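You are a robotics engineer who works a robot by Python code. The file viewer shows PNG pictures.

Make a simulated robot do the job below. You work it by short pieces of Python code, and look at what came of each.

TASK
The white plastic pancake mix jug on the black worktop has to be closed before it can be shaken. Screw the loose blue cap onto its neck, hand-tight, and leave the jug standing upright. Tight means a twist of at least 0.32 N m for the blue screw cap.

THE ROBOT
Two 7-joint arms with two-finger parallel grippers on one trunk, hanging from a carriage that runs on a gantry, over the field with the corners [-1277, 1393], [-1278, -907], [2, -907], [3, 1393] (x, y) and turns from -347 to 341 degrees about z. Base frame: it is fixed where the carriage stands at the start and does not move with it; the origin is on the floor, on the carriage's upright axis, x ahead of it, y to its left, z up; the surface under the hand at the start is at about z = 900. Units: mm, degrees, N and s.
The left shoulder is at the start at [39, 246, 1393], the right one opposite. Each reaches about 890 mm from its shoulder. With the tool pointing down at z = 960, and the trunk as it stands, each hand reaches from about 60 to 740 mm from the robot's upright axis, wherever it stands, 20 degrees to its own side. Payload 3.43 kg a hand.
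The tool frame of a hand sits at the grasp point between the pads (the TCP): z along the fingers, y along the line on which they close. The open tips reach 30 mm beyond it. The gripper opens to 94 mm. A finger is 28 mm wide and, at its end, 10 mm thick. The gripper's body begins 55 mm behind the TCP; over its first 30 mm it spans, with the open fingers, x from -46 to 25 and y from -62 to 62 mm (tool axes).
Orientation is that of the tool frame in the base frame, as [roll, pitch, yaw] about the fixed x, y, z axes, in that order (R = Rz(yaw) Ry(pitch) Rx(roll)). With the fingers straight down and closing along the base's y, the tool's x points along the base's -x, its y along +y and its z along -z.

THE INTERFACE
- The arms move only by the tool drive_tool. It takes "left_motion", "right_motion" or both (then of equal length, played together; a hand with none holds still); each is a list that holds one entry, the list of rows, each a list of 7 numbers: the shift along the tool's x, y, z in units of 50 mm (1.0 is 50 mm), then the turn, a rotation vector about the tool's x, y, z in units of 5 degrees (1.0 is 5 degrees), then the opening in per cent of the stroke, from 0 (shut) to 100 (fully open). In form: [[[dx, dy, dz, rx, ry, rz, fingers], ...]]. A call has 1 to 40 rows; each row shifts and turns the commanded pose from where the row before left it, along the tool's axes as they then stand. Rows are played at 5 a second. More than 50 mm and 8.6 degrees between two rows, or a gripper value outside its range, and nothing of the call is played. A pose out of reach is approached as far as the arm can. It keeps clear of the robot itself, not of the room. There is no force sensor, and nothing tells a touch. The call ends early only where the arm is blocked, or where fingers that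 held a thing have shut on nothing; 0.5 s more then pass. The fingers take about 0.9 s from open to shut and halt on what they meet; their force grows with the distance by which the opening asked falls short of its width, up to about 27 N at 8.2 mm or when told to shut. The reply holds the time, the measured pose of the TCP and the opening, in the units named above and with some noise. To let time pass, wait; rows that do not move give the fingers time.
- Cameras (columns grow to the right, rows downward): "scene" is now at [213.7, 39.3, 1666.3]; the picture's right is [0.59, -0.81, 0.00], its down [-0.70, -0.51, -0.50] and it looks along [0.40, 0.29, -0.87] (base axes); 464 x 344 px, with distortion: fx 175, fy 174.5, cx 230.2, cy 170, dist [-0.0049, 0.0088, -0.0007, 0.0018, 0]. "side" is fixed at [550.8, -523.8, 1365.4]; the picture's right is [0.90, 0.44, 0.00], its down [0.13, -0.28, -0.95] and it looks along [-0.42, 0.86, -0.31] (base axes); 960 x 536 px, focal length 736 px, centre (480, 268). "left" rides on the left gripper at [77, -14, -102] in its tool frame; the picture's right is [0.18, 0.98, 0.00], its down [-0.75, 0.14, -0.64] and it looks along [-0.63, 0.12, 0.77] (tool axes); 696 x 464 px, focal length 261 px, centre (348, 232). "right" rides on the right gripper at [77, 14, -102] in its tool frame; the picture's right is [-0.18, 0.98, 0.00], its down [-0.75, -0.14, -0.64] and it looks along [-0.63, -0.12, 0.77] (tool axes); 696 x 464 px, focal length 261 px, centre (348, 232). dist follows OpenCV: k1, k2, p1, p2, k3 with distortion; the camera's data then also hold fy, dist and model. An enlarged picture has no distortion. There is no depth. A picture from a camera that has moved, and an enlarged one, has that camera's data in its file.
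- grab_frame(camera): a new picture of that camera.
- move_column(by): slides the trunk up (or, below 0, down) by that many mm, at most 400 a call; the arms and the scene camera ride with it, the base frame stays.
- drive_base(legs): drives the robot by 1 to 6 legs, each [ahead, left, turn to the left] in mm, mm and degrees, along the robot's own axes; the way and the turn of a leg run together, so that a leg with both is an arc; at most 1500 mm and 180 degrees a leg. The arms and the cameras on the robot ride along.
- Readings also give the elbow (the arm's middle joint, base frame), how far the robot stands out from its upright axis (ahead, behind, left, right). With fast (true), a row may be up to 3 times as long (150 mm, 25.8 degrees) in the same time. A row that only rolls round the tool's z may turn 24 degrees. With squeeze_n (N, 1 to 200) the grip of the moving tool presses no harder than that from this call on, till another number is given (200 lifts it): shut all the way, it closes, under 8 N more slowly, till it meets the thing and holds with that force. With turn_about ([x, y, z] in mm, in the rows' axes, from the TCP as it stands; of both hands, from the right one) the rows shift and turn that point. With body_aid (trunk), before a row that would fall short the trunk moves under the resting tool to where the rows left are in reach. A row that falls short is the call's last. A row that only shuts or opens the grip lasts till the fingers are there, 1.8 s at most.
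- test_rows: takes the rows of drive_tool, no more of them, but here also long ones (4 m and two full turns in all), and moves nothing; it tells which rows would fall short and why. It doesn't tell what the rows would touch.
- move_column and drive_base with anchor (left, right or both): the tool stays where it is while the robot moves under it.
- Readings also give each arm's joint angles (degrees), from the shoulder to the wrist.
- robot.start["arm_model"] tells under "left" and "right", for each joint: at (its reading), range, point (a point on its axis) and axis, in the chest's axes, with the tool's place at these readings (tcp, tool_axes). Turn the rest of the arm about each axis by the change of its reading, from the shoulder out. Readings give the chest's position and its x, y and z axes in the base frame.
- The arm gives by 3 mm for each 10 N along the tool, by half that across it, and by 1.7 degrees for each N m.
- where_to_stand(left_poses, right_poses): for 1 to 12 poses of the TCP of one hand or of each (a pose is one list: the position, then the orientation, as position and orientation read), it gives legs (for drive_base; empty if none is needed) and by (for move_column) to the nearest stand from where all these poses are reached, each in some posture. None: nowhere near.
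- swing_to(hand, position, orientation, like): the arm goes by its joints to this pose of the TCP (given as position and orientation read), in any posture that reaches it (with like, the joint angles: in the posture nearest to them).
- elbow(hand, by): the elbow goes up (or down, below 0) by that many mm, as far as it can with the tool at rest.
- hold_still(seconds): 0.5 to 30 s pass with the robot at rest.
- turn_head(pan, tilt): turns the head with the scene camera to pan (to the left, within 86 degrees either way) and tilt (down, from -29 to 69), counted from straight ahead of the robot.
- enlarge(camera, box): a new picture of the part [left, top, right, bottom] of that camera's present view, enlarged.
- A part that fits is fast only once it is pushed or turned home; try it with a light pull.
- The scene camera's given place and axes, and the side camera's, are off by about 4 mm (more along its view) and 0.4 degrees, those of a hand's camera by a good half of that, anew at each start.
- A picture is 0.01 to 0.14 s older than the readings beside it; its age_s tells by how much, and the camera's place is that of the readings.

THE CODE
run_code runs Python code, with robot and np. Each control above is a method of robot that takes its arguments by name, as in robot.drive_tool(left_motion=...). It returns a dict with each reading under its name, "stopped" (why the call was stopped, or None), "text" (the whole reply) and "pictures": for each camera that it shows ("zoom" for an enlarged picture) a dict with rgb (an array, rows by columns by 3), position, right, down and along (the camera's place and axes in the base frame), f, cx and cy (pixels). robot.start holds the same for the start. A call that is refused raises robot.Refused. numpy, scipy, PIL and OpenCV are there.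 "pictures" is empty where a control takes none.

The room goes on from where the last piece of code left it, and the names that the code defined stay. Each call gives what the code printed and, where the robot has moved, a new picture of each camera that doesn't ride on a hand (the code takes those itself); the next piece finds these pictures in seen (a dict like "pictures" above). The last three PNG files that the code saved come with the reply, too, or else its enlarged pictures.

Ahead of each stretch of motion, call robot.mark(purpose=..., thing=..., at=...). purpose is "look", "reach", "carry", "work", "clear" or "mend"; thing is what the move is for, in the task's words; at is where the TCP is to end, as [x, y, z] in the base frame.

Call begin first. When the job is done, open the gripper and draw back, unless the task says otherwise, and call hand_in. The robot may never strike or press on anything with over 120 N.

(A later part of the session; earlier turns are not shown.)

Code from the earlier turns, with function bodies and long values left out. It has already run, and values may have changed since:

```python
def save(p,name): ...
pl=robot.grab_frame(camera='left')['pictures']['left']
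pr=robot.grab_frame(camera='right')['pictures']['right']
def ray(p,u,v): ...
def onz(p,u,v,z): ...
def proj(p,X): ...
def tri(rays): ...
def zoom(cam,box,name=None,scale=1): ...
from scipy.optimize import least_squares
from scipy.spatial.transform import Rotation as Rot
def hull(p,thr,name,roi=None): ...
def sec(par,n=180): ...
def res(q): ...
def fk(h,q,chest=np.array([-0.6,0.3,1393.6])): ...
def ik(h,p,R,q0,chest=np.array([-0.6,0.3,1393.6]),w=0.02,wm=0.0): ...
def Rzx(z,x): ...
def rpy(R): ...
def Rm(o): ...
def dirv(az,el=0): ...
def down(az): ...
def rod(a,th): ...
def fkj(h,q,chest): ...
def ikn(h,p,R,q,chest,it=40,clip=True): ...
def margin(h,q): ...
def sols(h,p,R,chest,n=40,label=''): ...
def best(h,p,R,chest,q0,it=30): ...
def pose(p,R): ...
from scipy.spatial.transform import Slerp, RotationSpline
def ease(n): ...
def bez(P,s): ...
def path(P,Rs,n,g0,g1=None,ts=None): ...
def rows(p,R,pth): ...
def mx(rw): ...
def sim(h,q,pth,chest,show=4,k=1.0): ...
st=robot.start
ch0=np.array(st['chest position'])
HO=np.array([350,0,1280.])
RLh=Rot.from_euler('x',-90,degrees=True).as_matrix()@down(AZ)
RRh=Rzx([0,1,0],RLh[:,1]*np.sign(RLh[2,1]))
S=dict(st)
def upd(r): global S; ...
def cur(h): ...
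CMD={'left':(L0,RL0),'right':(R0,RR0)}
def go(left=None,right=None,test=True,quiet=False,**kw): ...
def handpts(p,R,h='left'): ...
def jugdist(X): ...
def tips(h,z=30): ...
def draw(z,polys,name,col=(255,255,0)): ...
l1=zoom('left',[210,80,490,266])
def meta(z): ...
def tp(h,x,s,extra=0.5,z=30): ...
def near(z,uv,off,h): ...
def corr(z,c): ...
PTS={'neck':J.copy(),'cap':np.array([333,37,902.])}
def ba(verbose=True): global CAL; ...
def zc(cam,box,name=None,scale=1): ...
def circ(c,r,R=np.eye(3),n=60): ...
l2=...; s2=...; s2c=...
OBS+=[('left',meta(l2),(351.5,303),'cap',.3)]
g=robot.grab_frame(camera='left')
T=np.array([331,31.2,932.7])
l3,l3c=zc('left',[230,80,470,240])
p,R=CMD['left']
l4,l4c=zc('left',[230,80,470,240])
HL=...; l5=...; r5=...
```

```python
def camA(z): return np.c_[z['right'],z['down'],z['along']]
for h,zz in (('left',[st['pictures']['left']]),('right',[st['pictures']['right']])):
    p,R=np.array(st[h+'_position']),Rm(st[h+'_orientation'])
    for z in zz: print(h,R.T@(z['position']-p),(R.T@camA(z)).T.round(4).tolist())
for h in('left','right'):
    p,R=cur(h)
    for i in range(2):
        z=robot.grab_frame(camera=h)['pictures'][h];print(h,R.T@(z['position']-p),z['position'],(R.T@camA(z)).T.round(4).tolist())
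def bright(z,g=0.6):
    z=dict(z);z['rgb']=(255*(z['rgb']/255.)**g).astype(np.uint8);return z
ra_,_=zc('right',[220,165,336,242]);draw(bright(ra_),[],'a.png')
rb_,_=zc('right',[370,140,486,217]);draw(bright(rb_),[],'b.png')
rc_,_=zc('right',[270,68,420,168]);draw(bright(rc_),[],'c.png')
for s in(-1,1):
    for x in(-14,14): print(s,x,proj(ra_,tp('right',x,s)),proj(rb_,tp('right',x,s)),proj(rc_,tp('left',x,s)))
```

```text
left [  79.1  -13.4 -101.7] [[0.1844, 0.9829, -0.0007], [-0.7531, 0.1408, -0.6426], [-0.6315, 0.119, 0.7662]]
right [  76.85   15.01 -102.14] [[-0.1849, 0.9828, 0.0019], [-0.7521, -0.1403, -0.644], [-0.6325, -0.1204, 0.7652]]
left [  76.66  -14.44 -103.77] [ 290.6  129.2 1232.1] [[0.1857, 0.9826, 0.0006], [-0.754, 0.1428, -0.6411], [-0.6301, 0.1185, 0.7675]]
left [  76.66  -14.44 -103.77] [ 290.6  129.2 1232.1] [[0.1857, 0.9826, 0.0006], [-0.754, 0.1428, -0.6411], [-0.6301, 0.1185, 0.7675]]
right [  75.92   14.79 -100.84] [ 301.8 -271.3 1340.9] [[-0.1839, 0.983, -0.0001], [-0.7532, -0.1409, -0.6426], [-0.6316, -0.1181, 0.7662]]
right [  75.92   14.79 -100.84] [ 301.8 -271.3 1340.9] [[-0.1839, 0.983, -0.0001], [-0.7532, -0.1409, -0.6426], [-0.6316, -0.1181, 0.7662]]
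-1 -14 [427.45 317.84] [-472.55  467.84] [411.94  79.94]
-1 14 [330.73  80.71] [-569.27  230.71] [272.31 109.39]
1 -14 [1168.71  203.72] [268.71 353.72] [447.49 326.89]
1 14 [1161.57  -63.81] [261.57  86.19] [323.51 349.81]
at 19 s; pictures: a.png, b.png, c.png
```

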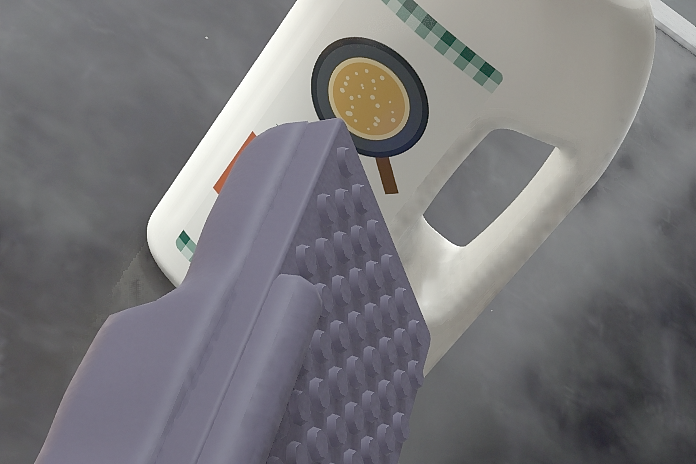

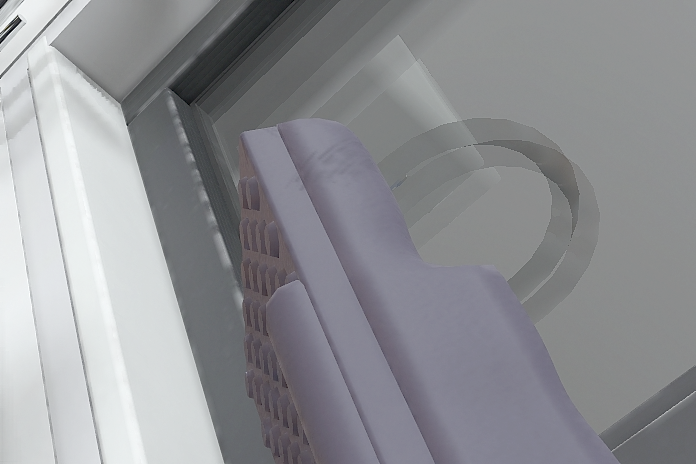

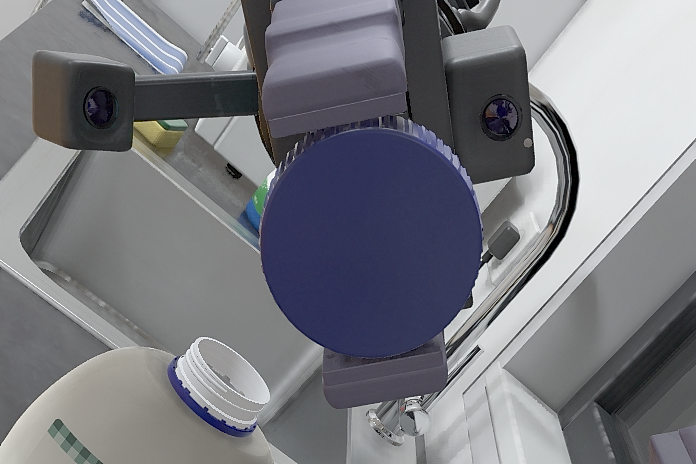

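```python
CT={'left':np.array([77,-14.,-102]),'right':np.array([77,14.,-102])}
def orth(A): u,_,v=np.linalg.svd(A);return u@v
CA={'left':orth(np.array([[0.1843,0.9829,0],[-0.7533,0.1412,-0.6423],[-0.6313,0.1185,0.7664]]).T),'right':orth(np.array([[-0.1843,0.9829,0],[-0.7533,-0.1412,-0.6423],[-0.6313,-0.1185,0.7664]]).T)}
def toolfrom(h,z):
    R=orth(camA(z))@CA[h].T;return np.array(z['position'])-R@CT[h],R
for n,z,c in(('l1',l1,[350,90,1260]),('l2',l2,[330.34,30.78,977]),('l3',l3,T),('l4',l4,T),('l5',l5,HL)):
    p,R=toolfrom('left',z);print(n,p,p-np.array(c),rpy(R))
print(toolfrom('left',pl)[0],toolfrom('right',pr)[0],toolfrom('right',r5)[0],rpy(toolfrom('right',r5)[1]))
```

```text
l1 [ 349.21   90.49 1262.31] [-0.79  0.49  2.31] [-158.12   12.35  152.33]
l2 [327.64  31.21 977.5 ] [-2.7   0.43  0.5 ] [-179.97   -0.14  130.04]
l3 [328.2   31.88 931.38] [-2.8   0.68 -1.32] [-179.93   -0.15  129.94]
l4 [329.11  32.12 932.59] [-1.89  0.92 -0.11] [-179.8    -0.27  129.97]
l5 [ 350.68   26.94 1281.72] [0.68 1.94 1.72] [-90.34  50.02 179.67]
[ 357.32  378.18 1290.33] [ 462.11   38.65 1358.7 ] [ 351.8  -169.46 1280.42] [ 90.21 -39.97 179.88]
at 19 s; pictures: none, as the robot has not moved
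```

```python
def handcam(h,z,pr_=None):
    p,R=cur(h) if pr_ is None else pr_;z=dict(z);z['position']=p+R@CT[h];z['right'],z['down'],z['along']=(R@CA[h]).T;return z
def intool(h,z): return handcam(h,z,(np.zeros(3),np.eye(3)))
g=S['right_finger_gap']/2+.5;W=13.4
OBS[:]=[o for o in OBS if not(o[0]=='left' and not isinstance(o[3],str))]
for uv,X in [((136,165),[W,-47.5,30]),((566,241),[W,47.5,30]),((524,338),[-W,47.5,30])]: OBS.append(('left',meta(intool('left',l1)),uv,np.array(X),.3))
for z,uv,X in [(ra_,(343,119),[W,-g,30]),(ra_,(431,335),[-W,-g,30]),(rb_,(241,132),[W,g,30])]: OBS.append(('right',meta(intool('right',z)),uv,np.array(X),.3))
for uv,(s,x) in [((405,110),(-1,-W)),((273,137),(-1,W)),((445,349),(1,-W)),((324,372),(1,W))]: OBS.append(('right',meta(handcam('right',rc_)),uv,tp('left',x,s),1.0))
OBS.append(('right',meta(handcam('right',rc_)),(234,370),'neck',.8))
ba()
def fitcirc(views,c0,R0,r0,free_r=False,free_t=False):
    def mk(x): 
        R=R0@Rot.from_rotvec(np.radians([x[3],x[4],0])*free_t).as_matrix();return x[:3],R,r0+x[5]*free_r
    def r(x):
        c,R,rr=mk(x);o=[]
        for z,uvs in views:
            C_=proj(z,circ(c,rr,R,360));k=((c-z['position'])@z['along'])/z['f']
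            for uv in uvs:
                i=np.argmin(np.linalg.norm(C_-uv,axis=1));t=C_[(i+1)%360]-C_[i-1];t/=np.linalg.norm(t);d=uv-C_[i];o.append((t[0]*d[1]-t[1]*d[0])*k)
        return np.r_[o,1e-3*x[3:]]
    f=least_squares(r,np.r_[c0,0,0,0],diff_step=None);return f.x,np.sqrt(np.mean(f.fun**2))
zl=corr(intool('left',l5),CAL['left'])
rimL=np.array([(348,220),(290,233),(250,260),(224,330),(250,392),(300,428),(350,437),(400,428),(445,395),(474,330),(440,257),(400,231)],float)
print('rim in left tool',fitcirc([(zl,rimL)],[0,0,20],np.eye(3),23.8),fitcirc([(zl,rimL)],[0,0,20],np.eye(3),23.8,free_t=True))
zr=corr(handcam('right',rc_),CAL['right'])
top=np.array([(371,127),(295,158),(261,240),(293,322),(373,357),(450,323),(481,243),(449,160)],float)
pL,RL=cur('left')
x,e=fitcirc([(zr,top)],HO,RL,23.6);print(x,e,RL.T@(x[:3]-pL))
sh,shc=zc('side',[500,95,640,195]);draw(bright(shc),tips('left')+[circ(pL+RL@[-1,0,32],23.6,RL)],'a.png')
ch_,chc=zc('scene',[250,190,320,243],None,2);draw(bright(chc),tips('left')+[circ(pL+RL@[-1,0,32],24,RL),circ(pL+RL@[-1,0,20],24,RL)],'b.png')
```

```text
neck [ 390.52  269.87 1136.36] [0.48 0.62 0.59]
cap [329.98  30.55 900.98] [0.32 0.33 0.55]
{'side': array([-3.05,  1.35, -0.38, -0.23, -0.55,  0.03]), 'scene': array([ 0.5 ,  0.98, -4.39, -0.32,  0.14, -0.03]), 'left': array([-1.55,  3.04,  2.53,  0.17, -0.03,  0.04]), 'right': array([ 1.93, -1.39, -3.61,  0.26, -0.13, -0.04])} [ 0.1 -0.1  0.3 -0.3 -0.5 -0.4  0.1  0.5  0.1  0.1 -0.1 -0.1 -0.2  0.4
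  0.8 -0.1  0.1  0.1  0.5 -0.2  0.  -0.5 -0.5  0.1  0.4  0.1 -0.8  0.2
 -1.3  0.2  0.1  0.9  0.3  0.6 -0.2 -1.2 -0.  -0.1  0.2  0.4  0.1 -0.
  0.3 -0.2  0.6 -0.1 -0.6 -0.2  0.5 -0.6 -0.8 -0.3]
rim in left tool (array([-3.38,  0.61, 21.5 ,  0.  ,  0.  ,  0.  ]), np.float64(0.20941143805810347)) (array([-3.83,  0.61, 22.3 , -1.98, -0.77,  0.  ]), np.float64(0.13870079229077525))
[ 352.18   -4.96 1282.18    0.      0.      0.  ] 0.09275710981536714 [-1.57  0.34 30.26]
at 19 s; pictures: a.png, b.png
```

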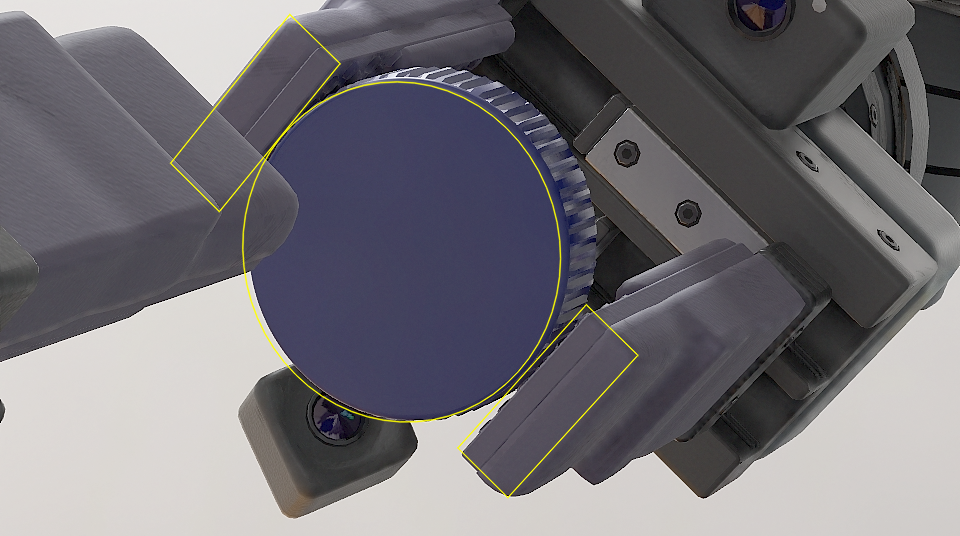

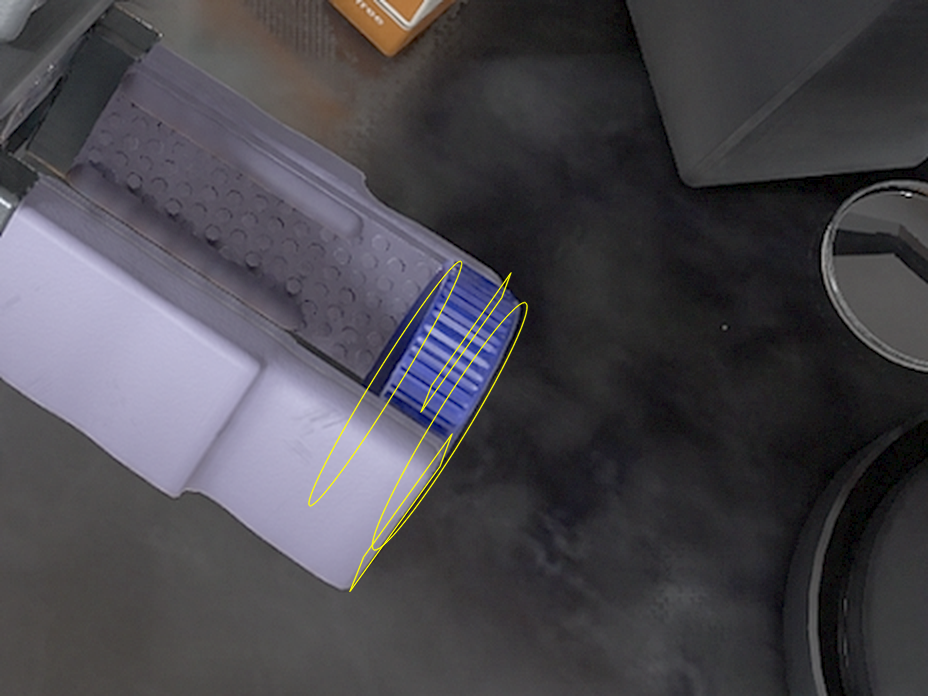

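```python
c=pL+RL@[-1.7,0.2,20.0];TR=c-RRh[:,2]*30-np.array([0.3,-0.2,0.3]);print(TR)
robot.mark(purpose='reach',thing='blue cap (take it over from the left hand)',at=[float(v) for v in TR])
p,R=CMD['right']
r=go(right=path([p,TR],[R,R],10,78,66))
if r:
    pL,RL=cur('left')
    ch_,chc=zc('scene',[250,190,320,243],None,2);draw(bright(chc),tips('right'),'a.png')
    r6,_=zc('right',[220,80,460,240]);draw(bright(corr(handcam('right',r6),CAL['right'])),tips('right')+[circ(cur('right')[0]+cur('right')[1]@[0,0,18.5],23.6,RL)],'b.png')
    l6,_=zc('left',[230,80,470,240]);draw(bright(corr(handcam('left',l6),CAL['left'])),tips('right'),'c.png')
```

```text
[ 351.85  -24.5  1282.11]
right err [-1.65 -0.8   0.09] [-0.23  0.1  -0.31]
t: 21.5
left_position: [350.7, 25.2, 1281.2]
left_orientation: [-90.4, 50.1, 179.6]
left_finger_gap: 48.3
left_joint angles: [78.9, 64.8, -100.1, 133.9, 4.3, 21.1, 111.2]
left_elbow: [209.3, 542.0, 1355.0]
right_position: [350.2, -25.3, 1282.2]
right_orientation: [90.3, -40.1, 179.5]
right_finger_gap: 63.3
right_joint angles: [97.5, 61.6, -122.5, 134.1, 15.7, 20.3, -156.1]
right_elbow: [223.2, -530.7, 1397.0]
right joints allow a turn about the tool's z of: [330.0, -10.0]
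trunk travel left (down, up): [-546.0, 235.0]
robot x, y, heading: [0.9, 3.0, -0.1]
stands out: [404.0, 94.0, 608.0, 606.0]
chest position: [0.3, -0.3, 1392.9]
chest axes: [[1.0, 0.0, 0.0], [0.0, 1.0, 0.0], [0.0, 0.0, 1.0]]
head pan, tilt: [35.9, 60.2]
at 22 s; pictures: scene, side, a.png, b.png, c.png
```

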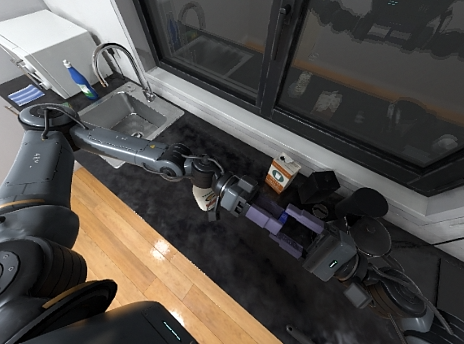

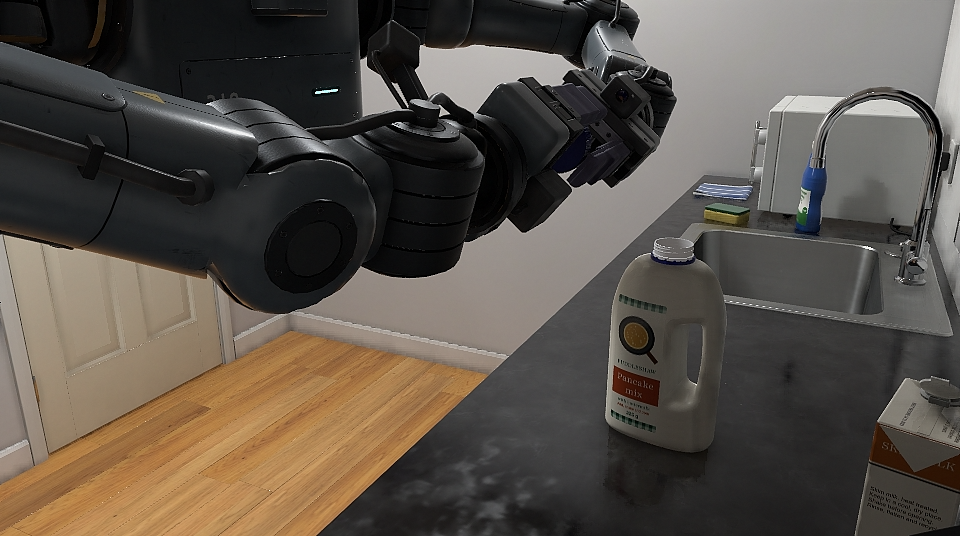

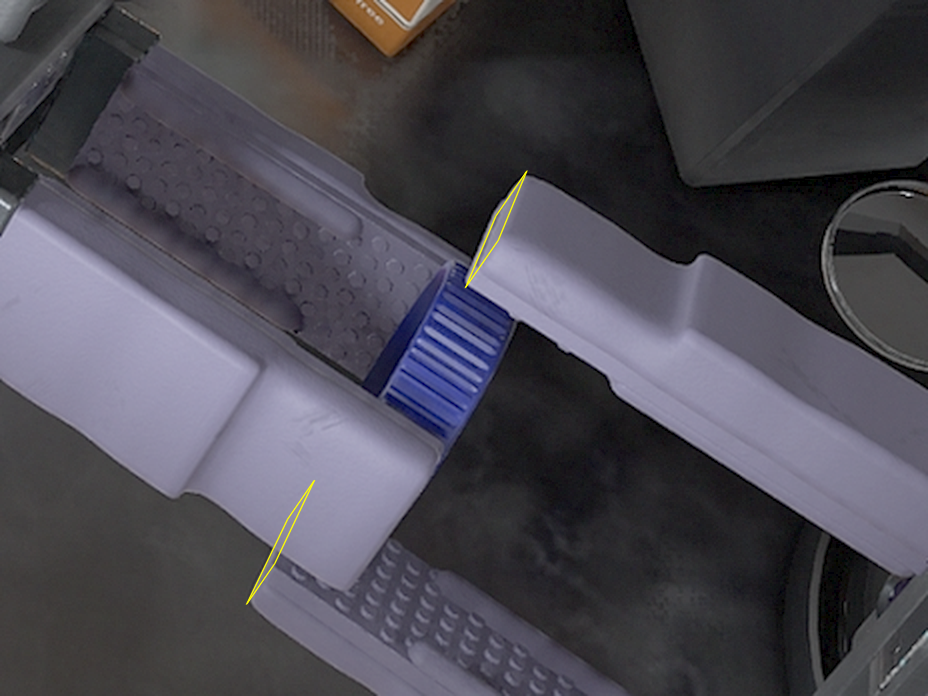

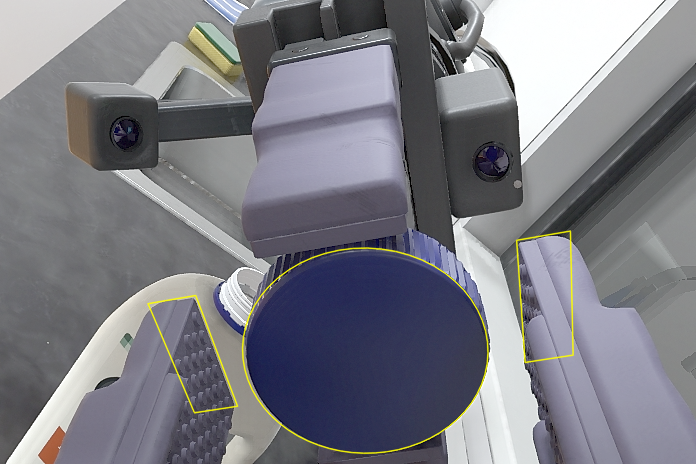

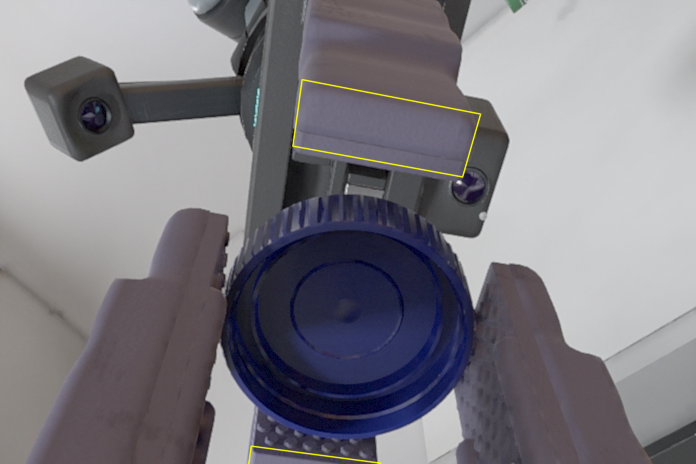

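```python
p,R=CMD['right'];T2=p+[1.1,0.8,-0.5]
r=go(right=[(T2,R,58),(T2,R,0)],squeeze_n=18,quiet=True);print(S['right_finger_gap'],S['left_finger_gap'],S['left_position'],S['right_position'])
r7,_=zc('right',[220,80,460,240]);draw(bright(corr(intool('right',r7),CAL['right'])),[circ([0,0,18.5],23.6)],'b.png')
l7,_=zc('left',[230,80,470,240]);draw(bright(corr(handcam('left',l7),CAL['left'])),tips('right'),'c.png')
J=PTS['neck'].copy()
for c in ([-60,150,0],[-90,160,0],[-90,160,-50],[-60,160,-50],[-40,150,-30]):
    c=ch0+c;print(c)
    for el in (-5,):
        Rh=Rzx(dirv(-10,el),[0,0,-1]);Hp=J-20*dirv(-10)-[0,0,105]
        print(' hold',*best('left',Hp,Rh,c,[-11,38,-61,117,56,0,14]))
        print(' pre ',*best('left',Hp-95*dirv(-10,el),Rh,c,[-11,38,-61,117,56,0,14]))
    for dz in(20,80): print(' screw',*best('right',J+[0,0,dz],down(180),c,[125,-10,-105,89,-69,34,-169]))
```

```text
right err [-0.85  0.5  -0.51] [-0.23  0.1  -0.31]
47.4 48.3 [350.8, 25.3, 1281.2] [352.1, -23.2, 1281.1]
[ -60.6  150.3 1393.6]
 hold [ -0.65  36.24 -63.52 115.91  54.88 -13.1   14.57] 28.092749482169054
 pre  [ -9.81  42.6  -70.85 125.49  65.04  -4.74   8.6 ] 18.511229389411312
 screw [ 108.55  -11.91 -109.07   76.28  -71.82   22.99 -181.19] 11.092882872944912
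 screw [ 117.55  -11.91 -109.63   77.16  -70.95   31.84 -180.26] 11.092680614607426
[ -90.6  160.3 1393.6]
 hold [  3.01  33.56 -62.44 112.22  52.2  -15.25  16.12] 31.776228114140608
 pre  [ -6.01  40.16 -69.36 123.05  62.67  -8.5    9.54] 20.954674700761203
 screw [ 108.47  -12.23 -111.8    70.81  -71.31   25.39 -186.25] 10.767890548762988
 screw [ 115.9   -12.21 -111.06   70.89  -72.97   32.51 -186.73] 10.785691251209874
[ -90.6  160.3 1343.6]
 hold [ 10.18  37.45 -69.09 120.14  58.42 -23.31  13.31] 23.85653455062794
 pre  [  3.3   43.32 -79.35 131.7   71.39 -14.82   3.99] 12.298215951464528
 screw [ 114.88  -12.21 -111.42   71.17  -72.31   31.53 -186.32] 10.794211304030945
 screw [ 122.33  -12.94 -111.75   69.32  -73.96   39.61 -188.22] 10.03755136610954
[ -60.6  160.3 1343.6]
 hold [  6.69  38.09 -70.73 123.53  61.82 -20.75   9.45] 20.469493822498166
 pre  [ -0.39  43.65 -81.69 133.99  73.88 -10.3    0.9 ] 10.009053178997817
 screw [ 116.58  -10.16 -109.91   79.52  -70.25   30.14 -179.67] 12.843444342780414
 screw [ 125.48  -10.62 -111.21   78.7   -69.12   39.55 -179.93] 12.379761742889881
[ -40.6  150.3 1363.6]
 hold [  1.55  39.3  -69.3  122.87  61.16 -15.91  10.47] 21.12608101161277
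 pre  [ -7.79  44.92 -77.6  132.16  70.92  -4.92   3.43] 11.83523561850339
 screw [ 113.09  -10.69 -107.3    81.59  -71.74   25.56 -177.07] 12.263603961429382
 screw [ 122.22  -10.74 -107.92   81.46  -70.59   34.8  -176.84] 12.26210711363908
at 23 s; pictures: scene, side, b.png, c.png
```

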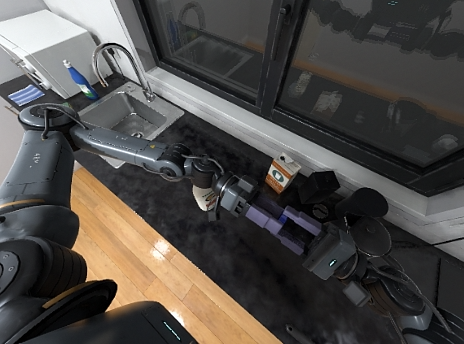

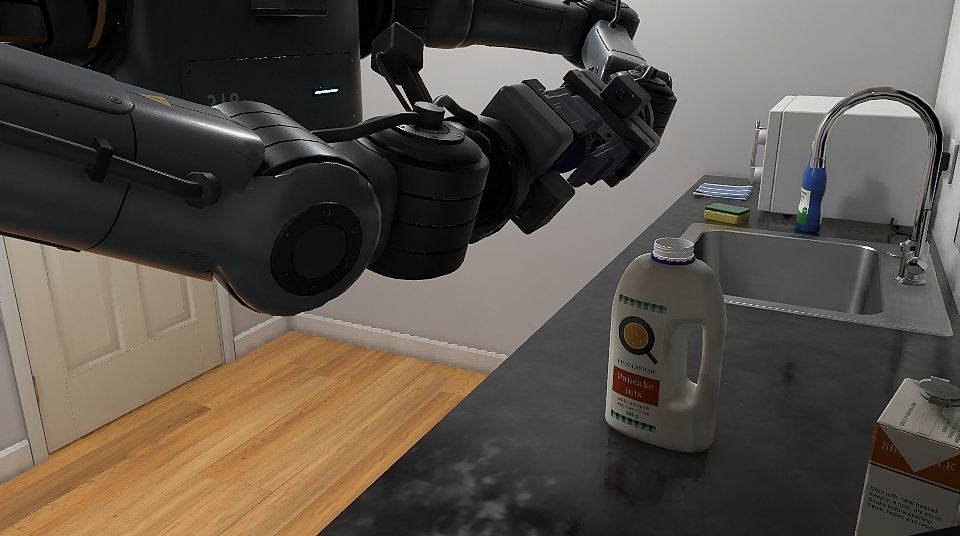

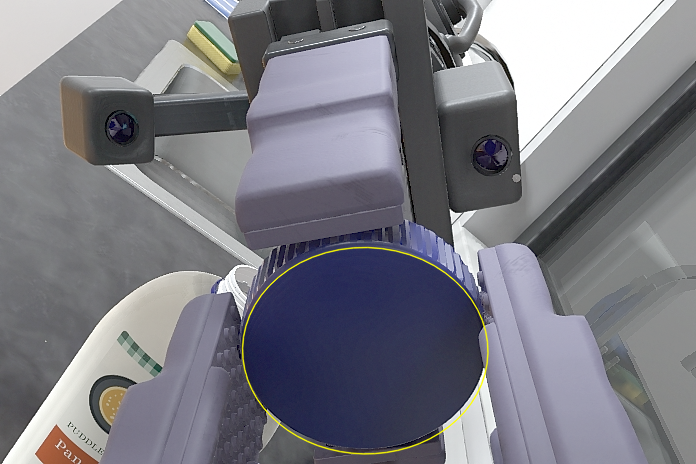

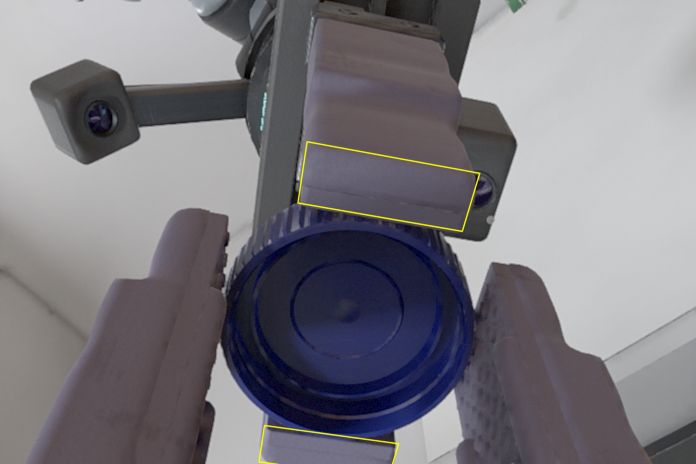

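```python
p,R=CMD['left'];T3=p+[0,60,0]
robot.mark(purpose='clear',thing='blue cap',at=[float(v) for v in T3])
r=go(left=[(p,R,72)]+path([p,T3],[R,R],4,80,100),quiet=True);print(S['left_finger_gap'],S['right_finger_gap'])
r8,_=zc('right',[220,80,460,240]);draw(bright(corr(intool('right',r8),CAL['right'])),[circ([0,0,18.5],23.6)],'a.png')
l8,_=zc('left',[290,80,410,160]);S8=dict(S);draw(bright(corr(handcam('left',l8),CAL['left'])),tips('right'),'b.png');l8h=handcam('left',l8);PR8=cur('right')
if 44<S['right_finger_gap']<50:
    Hp=J-20*dirv(-10)-[0,0,105]
    robot.mark(purpose='reach',thing='pancake mix jug',at=[float(v) for v in Hp])
    r=upd(robot.drive_base(legs=[[-60,170,0]]));print(r['text'])
```

```text
left err [-1.   2.3  3.5] [ 0.32 -0.    0.18]
93.8 47.4
t: 26.0
left_position: [286.5, 256.4, 1282.3]
left_orientation: [-90.5, 50.0, 179.8]
left_finger_gap: 93.8
left_joint angles: [78.5, 75.8, -99.2, 134.2, 2.5, 31.7, 110.8]
left_elbow: [86.8, 733.8, 1365.9]
right_position: [290.1, 146.7, 1281.6]
right_orientation: [90.1, -40.1, 179.5]
right_finger_gap: 47.4
right_joint angles: [97.3, 61.3, -122.4, 133.8, 15.9, 20.3, -156.1]
right_elbow: [163.6, -359.7, 1401.9]
trunk travel left (down, up): [-546.0, 235.0]
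robot x, y, heading: [-59.7, 166.3, -0.1]
stands out: [407.0, 94.0, 640.0, 603.0]
chest position: [-63.7, 170.2, 1393.4]
chest axes: [[1.0, 0.0001, -0.0007], [-0.0001, 1.0, 0.0024], [0.0007, -0.0024, 1.0]]
head pan, tilt: [35.9, 60.2]
at 26 s; pictures: scene, side, a.png, b.png
```

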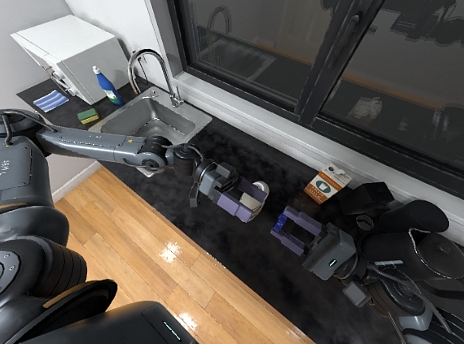

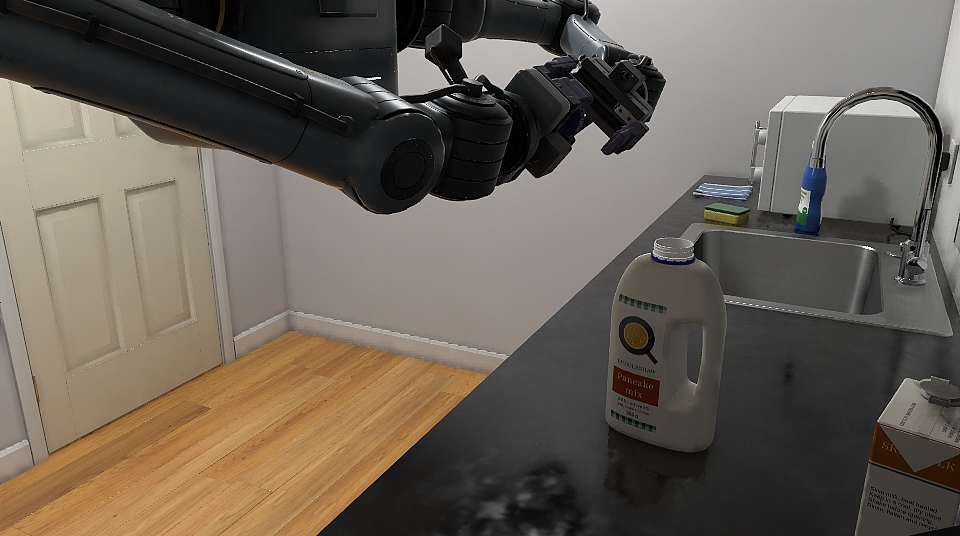

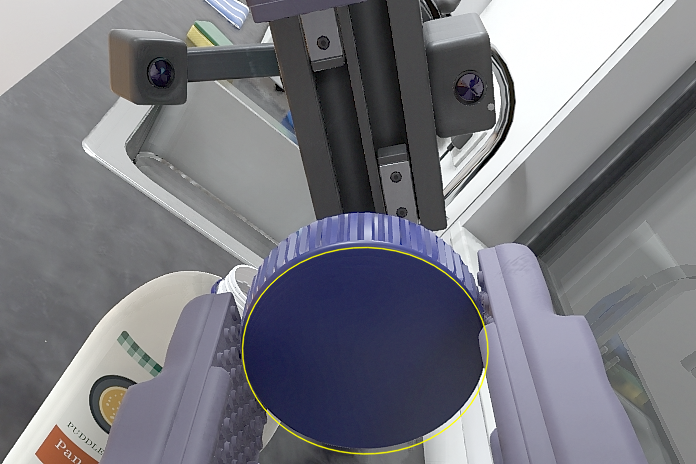

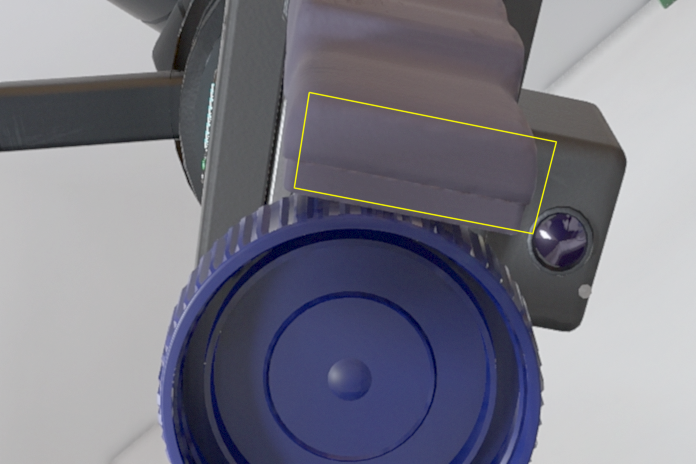

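```python
ch1=np.array(S['chest position'])
CMD['left']=(cur('left')[0],RLh);CMD['right']=(cur('right')[0],RRh)
EL=-5;Rhold=Rzx(dirv(-10,EL),[0,0,-1]);PH=Hp-85*dirv(-10,EL)
p,R=CMD['left']
a=path([p,[270,290,1130],[250,300,1045],PH],[R,Rhold],22,100)
sim('left',S['left_joint angles'],a,ch1,2);print([jugdist(handpts(x[0],x[1])).round(0).item() for x in a],min(handpts(x[0],x[1])[:,2].min() for x in a))
p2,R2=CMD['right'];AZ0=165;AB=J+[0,0,30+45]
b=path([p2,[360,170,1290],AB+[0,-20,60],AB],[R2,down(AZ0)],22,0)
sim('right',S['right_joint angles'],b,ch1,2);print([jugdist(handpts(x[0],x[1])).round(0).item() for x in b])
print([round(float(np.linalg.norm(handpts(*x[:2])[:,None]-handpts(*y[:2])[None],axis=2).min())) for x,y in zip(a,b)])
ra,rb=rows(p,R,a),rows(p2,R2,b);print(mx(ra),mx(rb))
print(robot.test_rows(left_motion=[ra],right_motion=[rb])['text'])
a2=a+path([PH,Hp],[Rhold]*2,4,100);b2=b+path([AB,J+[0,0,15]],[down(AZ0)]*2,4,0)
print(robot.test_rows(left_motion=[rows(p,R,a2)],right_motion=[rows(p2,R2,b2)])['text'])
```

```text
left [ 284.  262. 1257.] [ 72.  78. -97. 136.   2.  27. 105.] e0.0 elb [  73.  741. 1358.]
   left [ 280.  269. 1225.] [ 65.  79. -96. 137.   3.  22.  97.] e0.0 elb [  59.  744. 1351.]
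   left [ 275.  276. 1189.] [ 56.  80. -96. 138.   7.  14.  87.] e0.0 elb [  47.  745. 1343.]
   left [ 271.  282. 1153.] [ 47.  80. -96. 139.  15.   7.  76.] e0.0 elb [  40.  744. 1329.]
   left [ 268.  287. 1120.] [ 37.  77. -96. 139.  25.  -0.  64.] e0.0 elb [  38.  739. 1305.]
   left [ 266.  291. 1092.] [ 27.  72. -95. 137.  36.  -5.  52.] e0.0 elb [  35.  728. 1271.]
   left [ 267.  293. 1071.] [ 18.  65. -92. 135.  47.  -9.  39.] e0.0 elb [  27.  710. 1230.]
   left [ 270.  293. 1055.] [  9.  58. -87. 132.  55. -10.  29.] e0.1 elb [  10.  686. 1189.]
   left [ 275.  292. 1046.] [  1.  50. -80. 129.  60. -10.  19.] e0.0 elb [ -16.  657. 1153.]
   left [ 282.  290. 1041.] [ -7.  43. -72. 126.  61.  -8.  11.] e0.1 elb [ -45.  626. 1127.]
   left [ 287.  288. 1039.] [-12.  37. -65. 124.  60.  -5.   6.] e0.0 elb [ -72.  598. 1110.]
[65.0, 53.0, 42.0, 34.0, 21.0, 4.0, 2.0, 0.0, 0.0, 0.0, 0.0, 3.0, 5.0, 8.0, 11.0, 14.0, 17.0, 19.0, 20.0, 21.0, 21.0, 21.0] 946.1179417066219
   right [ 302.  151. 1283.] [  94.   61. -113.  132.    6.   21. -155.] e0.1 elb [ 166. -358. 1395.]
   right [ 316.  159. 1283.] [  94.   59. -105.  129.   -5.   21. -154.] e0.0 elb [ 178. -350. 1398.]
   right [ 332.  170. 1283.] [  95.   54.  -99.  125.  -16.   21. -153.] e0.1 elb [ 199. -333. 1408.]
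   right [ 347.  184. 1280.] [  98.   48.  -96.  121.  -28.   22. -153.] e0.0 elb [ 226. -305. 1424.]
   right [ 361.  201. 1276.] [ 101.   39.  -94.  115.  -38.   22. -153.] e0.0 elb [ 253. -267. 1445.]
   right [ 372.  218. 1268.] [ 105.   30.  -95.  109.  -47.   23. -155.] e0.0 elb [ 274. -221. 1471.]
   right [ 380.  234. 1258.] [ 110.   21.  -98.  102.  -54.   25. -156.] e0.0 elb [ 286. -169. 1500.]
   right [ 386.  248. 1246.] [ 114.   12. -103.   96.  -57.   27. -157.] e0.0 elb [ 287. -115. 1526.]
   right [ 389.  259. 1233.] [ 118.    3. -108.   91.  -59.   30. -159.] e0.0 elb [ 281.  -64. 1545.]
   right [ 390.  266. 1221.] [ 120.   -4. -113.   86.  -61.   33. -160.] e0.0 elb [ 272.  -22. 1553.]
   right [ 391.  270. 1211.] [ 122.  -10. -116.   83.  -62.   35. -161.] e0.0 elb [ 263.    9. 1555.]
[122.0, 119.0, 116.0, 113.0, 109.0, 106.0, 103.0, 99.0, 95.0, 91.0, 87.0, 83.0, 78.0, 74.0, 70.0, 66.0, 62.0, 58.0, 54.0, 51.0, 48.0, 45.0]
[72, 65, 61, 61, 59, 63, 72, 84, 96, 109, 120, 130, 139, 145, 150, 152, 153, 153, 151, 148, 145, 142]
(np.float64(18.5), np.float64(4.9)) (np.float64(11.0), np.float64(5.3))
every row is in reach
every row is in reach
at 26 s; pictures: scene, side
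```

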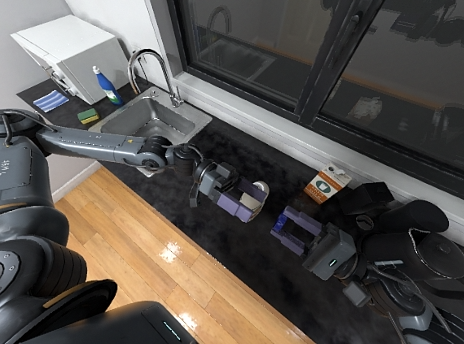

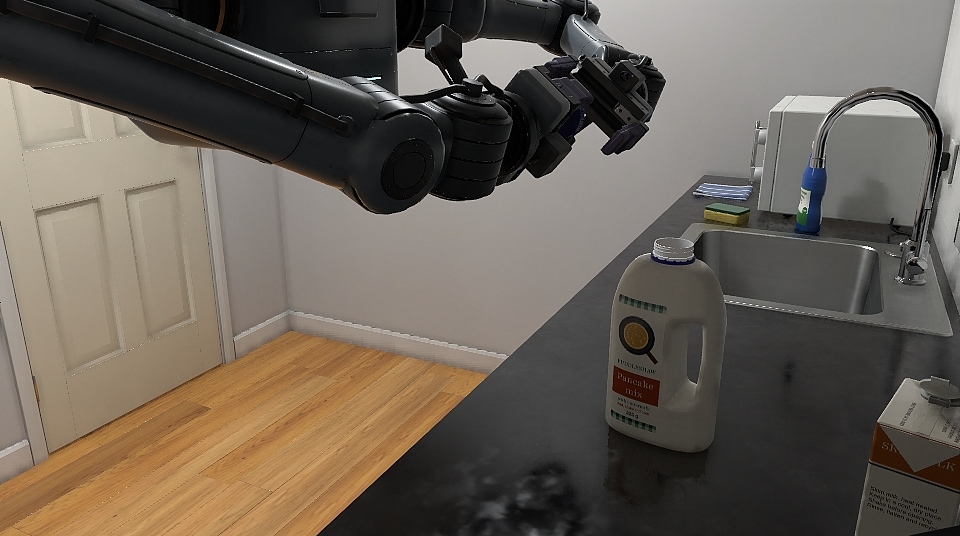

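```python
PH=Hp-90*dirv(-10,EL)
a=path([p,[205,290,1150],[215,303,1045],PH],[R,Rhold],20,100)
b=path([p2,[360,160,1290],AB+[0,-20,60],AB],[R2,down(AZ0)],20,0)
sim('left',S['left_joint angles'],a,ch1,2);dd=[jugdist(handpts(x[0],x[1])).round(0).item() for x in a];print(dd)
hh=[round(float(np.linalg.norm(handpts(*x[:2])[:,None]-handpts(*y[:2])[None],axis=2).min())) for x,y in zip(a,b)];print(hh)
if min(dd)>=22 and min(hh)>45:
    robot.mark(purpose='reach',thing='pancake mix jug (left hand to steady it, right hand brings the blue cap over the neck)',at=[float(v) for v in Hp])
    r=go(left=a,right=b)
    if r:
        l9=robot.grab_frame(camera='left')['pictures']['left'];r9=robot.grab_frame(camera='right')['pictures']['right']
        def jugsec(z,Jc=None): Jc=J if Jc is None else Jc;s=sec([0,0,65.6,36.4,-9.8,2.35]);return np.c_[s+Jc[:2],np.full(len(s),z)]
        draw(corr(handcam('left',l9),CAL['left']),[jugsec(z) for z in(910,980,1031,1070)],'a.png')
        draw(corr(handcam('right',r9),CAL['right']),[circ(J,21.7),jugsec(1070)]+tips('left'),'b.png')
        s9,s9c=zc('side',[520,170,790,380]);draw(s9c,[circ(J,21.7),jugsec(1031)]+tips('left')+tips('right'),'c.png')
```

```text
left [ 272.  263. 1257.] [ 72.  79. -97. 138.   2.  26. 104.] e0.0 elb [  64.  744. 1360.]
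   left [ 256.  270. 1224.] [ 63.  83. -97. 142.   4.  19.  93.] e0.0 elb [  40.  749. 1357.]
   left [ 241.  278. 1187.] [ 52.  84. -98. 144.  10.  11.  80.] e1.8 elb [  24.  751. 1351.]
   left [ 232.  285. 1148.] [ 40.  83. -99. 144.  21.   4.  66.] e5.8 elb [  20.  749. 1334.]
   left [ 229.  291. 1113.] [ 28.  77. -99. 143.  34.  -1.  51.] e0.0 elb [  22.  740. 1298.]
   left [ 233.  294. 1084.] [ 17.  69. -97. 139.  47.  -5.  39.] e0.0 elb [  18.  722. 1250.]
   left [ 242.  295. 1062.] [  8.  61. -91. 135.  56.  -7.  28.] e0.1 elb [   3.  697. 1202.]
   left [ 256.  293. 1048.] [ -0.  52. -82. 131.  61.  -8.  19.] e0.0 elb [ -21.  665. 1162.]
   left [ 270.  291. 1042.] [ -8.  44. -73. 127.  62.  -7.  11.] e0.1 elb [ -50.  631. 1131.]
   left [ 283.  289. 1039.] [-13.  37. -66. 124.  60.  -5.   5.] e0.1 elb [ -75.  599. 1111.]
[66.0, 58.0, 52.0, 43.0, 34.0, 33.0, 28.0, 31.0, 35.0, 38.0, 39.0, 39.0, 38.0, 36.0, 34.0, 31.0, 29.0, 27.0, 25.0, 24.0]
[72, 72, 75, 77, 83, 94, 107, 120, 132, 143, 152, 159, 163, 164, 164, 161, 158, 153, 148, 144]
TEST left hand would fall short: row 18 (row 18: the arm would meet the robot's body; short by 7.0 mm and 4.0 degrees; another posture of the arm reaches the last pose; with body_aid the robot looks for a place from which the rows are in reach)
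at 26 s; pictures: scene, side
```

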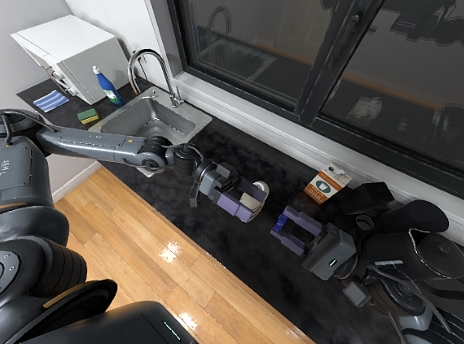

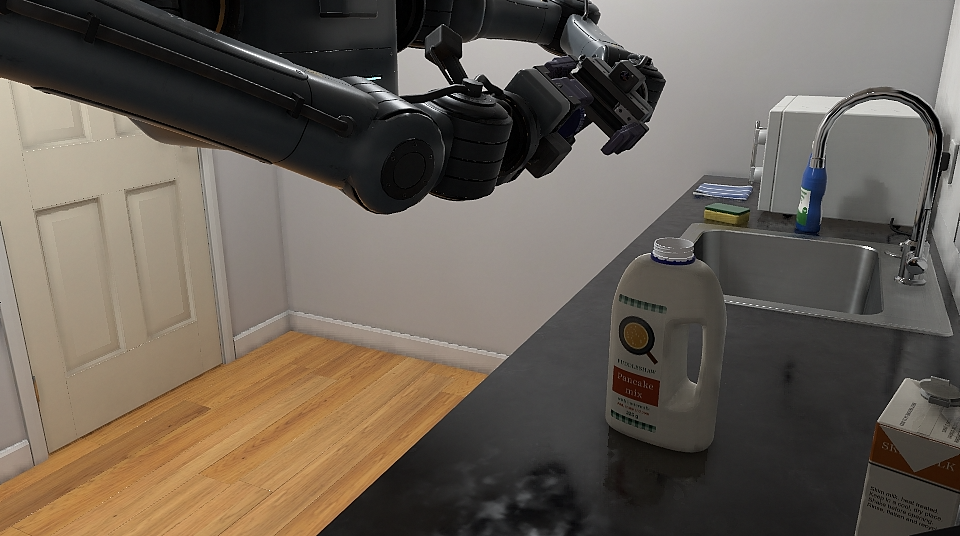

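```python
import itertools
ok=[]
for EL,cx,cy,dz,t0 in itertools.product((-5,0),(215,230),(295,330),(105,120),(0.0,0.12)):
    Rh=Rzx(dirv(-10,EL),[0,0,-1]);H_=J-20*dirv(-10)-[0,0,dz];P_=H_-88*dirv(-10,EL)
    Rmid=Slerp([0,1],Rot.from_matrix([R,Rh]))(.5-t0).as_matrix()
    a=path([p,[cx,cy,1140],[cx+10,cy+8,P_[2]+5],P_],[R,Rmid,Rh],20,100)
    dd=min(jugdist(handpts(x[0],x[1])) for x in a[:15])
    a2=a+path([P_,H_],[Rh]*2,5,100);b2=b+[b[-1]]*5
    t=robot.test_rows(left_motion=[rows(p,R,a2)],right_motion=[rows(p2,R2,b2)])['text']
    print(EL,cx,cy,dz,t0,round(dd),mx(rows(p,R,a))[1],t[:130])
```

```text
-5 215 295 105 0.0 21 5.4 every row is in reach
-5 215 295 105 0.12 20 6.7 every row is in reach
-5 215 295 120 0.0 20 5.4 every row is in reach
-5 215 295 120 0.12 20 6.7 every row is in reach
-5 215 330 105 0.0 24 5.4 every row is in reach
-5 215 330 105 0.12 24 6.7 every row is in reach
-5 215 330 120 0.0 24 5.4 every row is in reach
-5 215 330 120 0.12 24 6.7 every row is in reach
-5 230 295 105 0.0 11 5.4 every row is in reach
-5 230 295 105 0.12 11 6.7 every row is in reach
-5 230 295 120 0.0 11 5.4 every row is in reach
-5 230 295 120 0.12 11 6.7 every row is in reach
-5 230 330 105 0.0 15 5.4 every row is in reach
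-5 230 330 105 0.12 15 6.7 every row is in reach
-5 230 330 120 0.0 15 5.4 every row is in reach
-5 230 330 120 0.12 15 6.7 every row is in reach
0 215 295 105 0.0 20 5.5 every row is in reach
0 215 295 105 0.12 20 6.8 every row is in reach
0 215 295 120 0.0 20 5.5 every row is in reach
0 215 295 120 0.12 20 6.8 every row is in reach
0 215 330 105 0.0 24 5.5 every row is in reach
0 215 330 105 0.12 24 6.8 every row is in reach
0 215 330 120 0.0 24 5.5 every row is in reach
0 215 330 120 0.12 24 6.8 every row is in reach
0 230 295 105 0.0 11 5.5 every row is in reach
0 230 295 105 0.12 10 6.8 every row is in reach
0 230 295 120 0.0 10 5.5 every row is in reach
0 230 295 120 0.12 10 6.8 every row is in reach
0 230 330 105 0.0 15 5.5 every row is in reach
0 230 330 105 0.12 14 6.8 every row is in reach
0 230 330 120 0.0 14 5.5 every row is in reach
0 230 330 120 0.12 14 6.8 every row is in reach
at 26 s; pictures: scene, side
```

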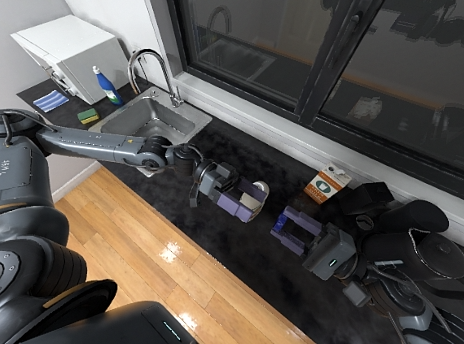

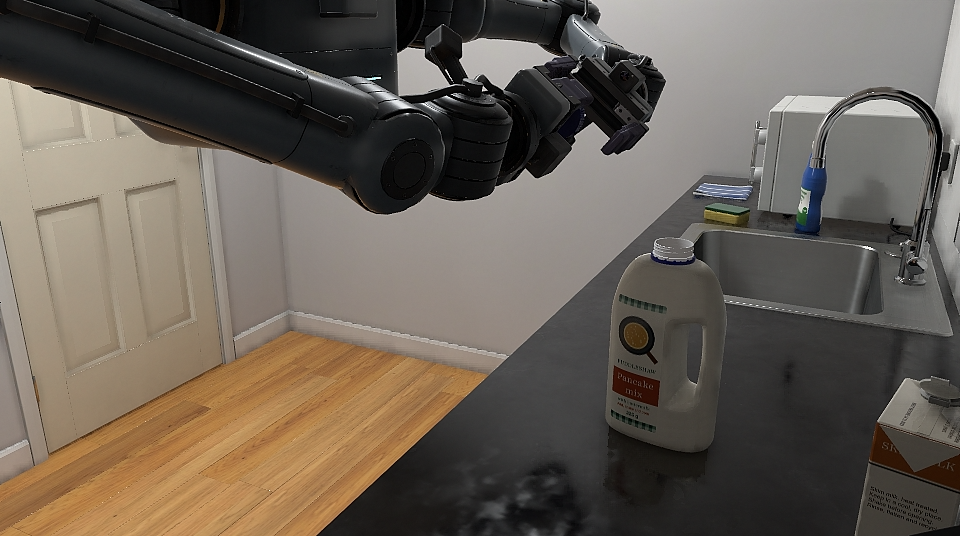

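```python
EL=-5;Rhold=Rzx(dirv(-10,EL),[0,0,-1]);Hp=J-20*dirv(-10)-[0,0,105];PH=Hp-88*dirv(-10,EL)
a=path([p,[215,330,1140],[225,338,PH[2]+5],PH],[R,Rhold],20,100)
def jugsec(z,Jc=None): Jc=J if Jc is None else Jc;s=sec([0,0,65.6,36.4,-9.8,2.35]);return np.c_[s+Jc[:2],np.full(len(s),z)]
robot.mark(purpose='reach',thing='pancake mix jug (left hand to steady it, right hand brings the blue cap over the neck)',at=[float(v) for v in Hp])
r=go(left=a,right=b)
if r:
    l9=robot.grab_frame(camera='left')['pictures']['left'];r9=robot.grab_frame(camera='right')['pictures']['right']
    draw(corr(handcam('left',l9),CAL['left']),[jugsec(z) for z in(910,980,1031,1070)],'a.png')
    draw(corr(handcam('right',r9),CAL['right']),[circ(J,21.7),jugsec(1070)]+tips('left'),'b.png')
    s9,s9c=zc('side',[520,170,790,380]);draw(s9c,[circ(J,21.7),jugsec(1031)]+tips('left')+tips('right'),'c.png')
```

```text
left err [ 2.21 -2.86 -1.73] [ 0.3   0.04 -0.01]
right err [ 1.08 -4.17 -0.26] [-0.41  0.01 -0.4 ]
t: 30.5
left_position: [286.7, 285.7, 1037.3]
left_orientation: [176.8, 84.9, 166.8]
left_finger_gap: 93.8
left_joint angles: [10.7, 40.4, -93.6, 122.1, 80.7, -12.0, 9.8]
left_elbow: [30.5, 609.4, 1121.0]
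right_position: [391.6, 265.7, 1211.1]
right_orientation: [-179.6, 0.1, 164.6]
right_finger_gap: 47.4
right_joint angles: [131.4, -13.8, -127.6, 86.9, -42.8, 42.4, -149.6]
right_elbow: [233.9, 24.3, 1591.1]
left joints allow a turn about the tool's z of: [180.0, -160.0]
right joints allow a turn about the tool's z of: [340.0, -30.0]
trunk travel left (down, up): [-546.0, 235.0]
robot x, y, heading: [-59.6, 166.3, -0.1]
stands out: [504.0, 94.0, 509.0, 315.0]
chest position: [-61.9, 169.3, 1393.2]
chest axes: [[1.0, 0.0, 0.0001], [0.0, 1.0, 0.0001], [-0.0001, -0.0001, 1.0]]
head pan, tilt: [35.9, 60.2]
at 30 s; pictures: scene, side, a.png, b.png, c.png
```

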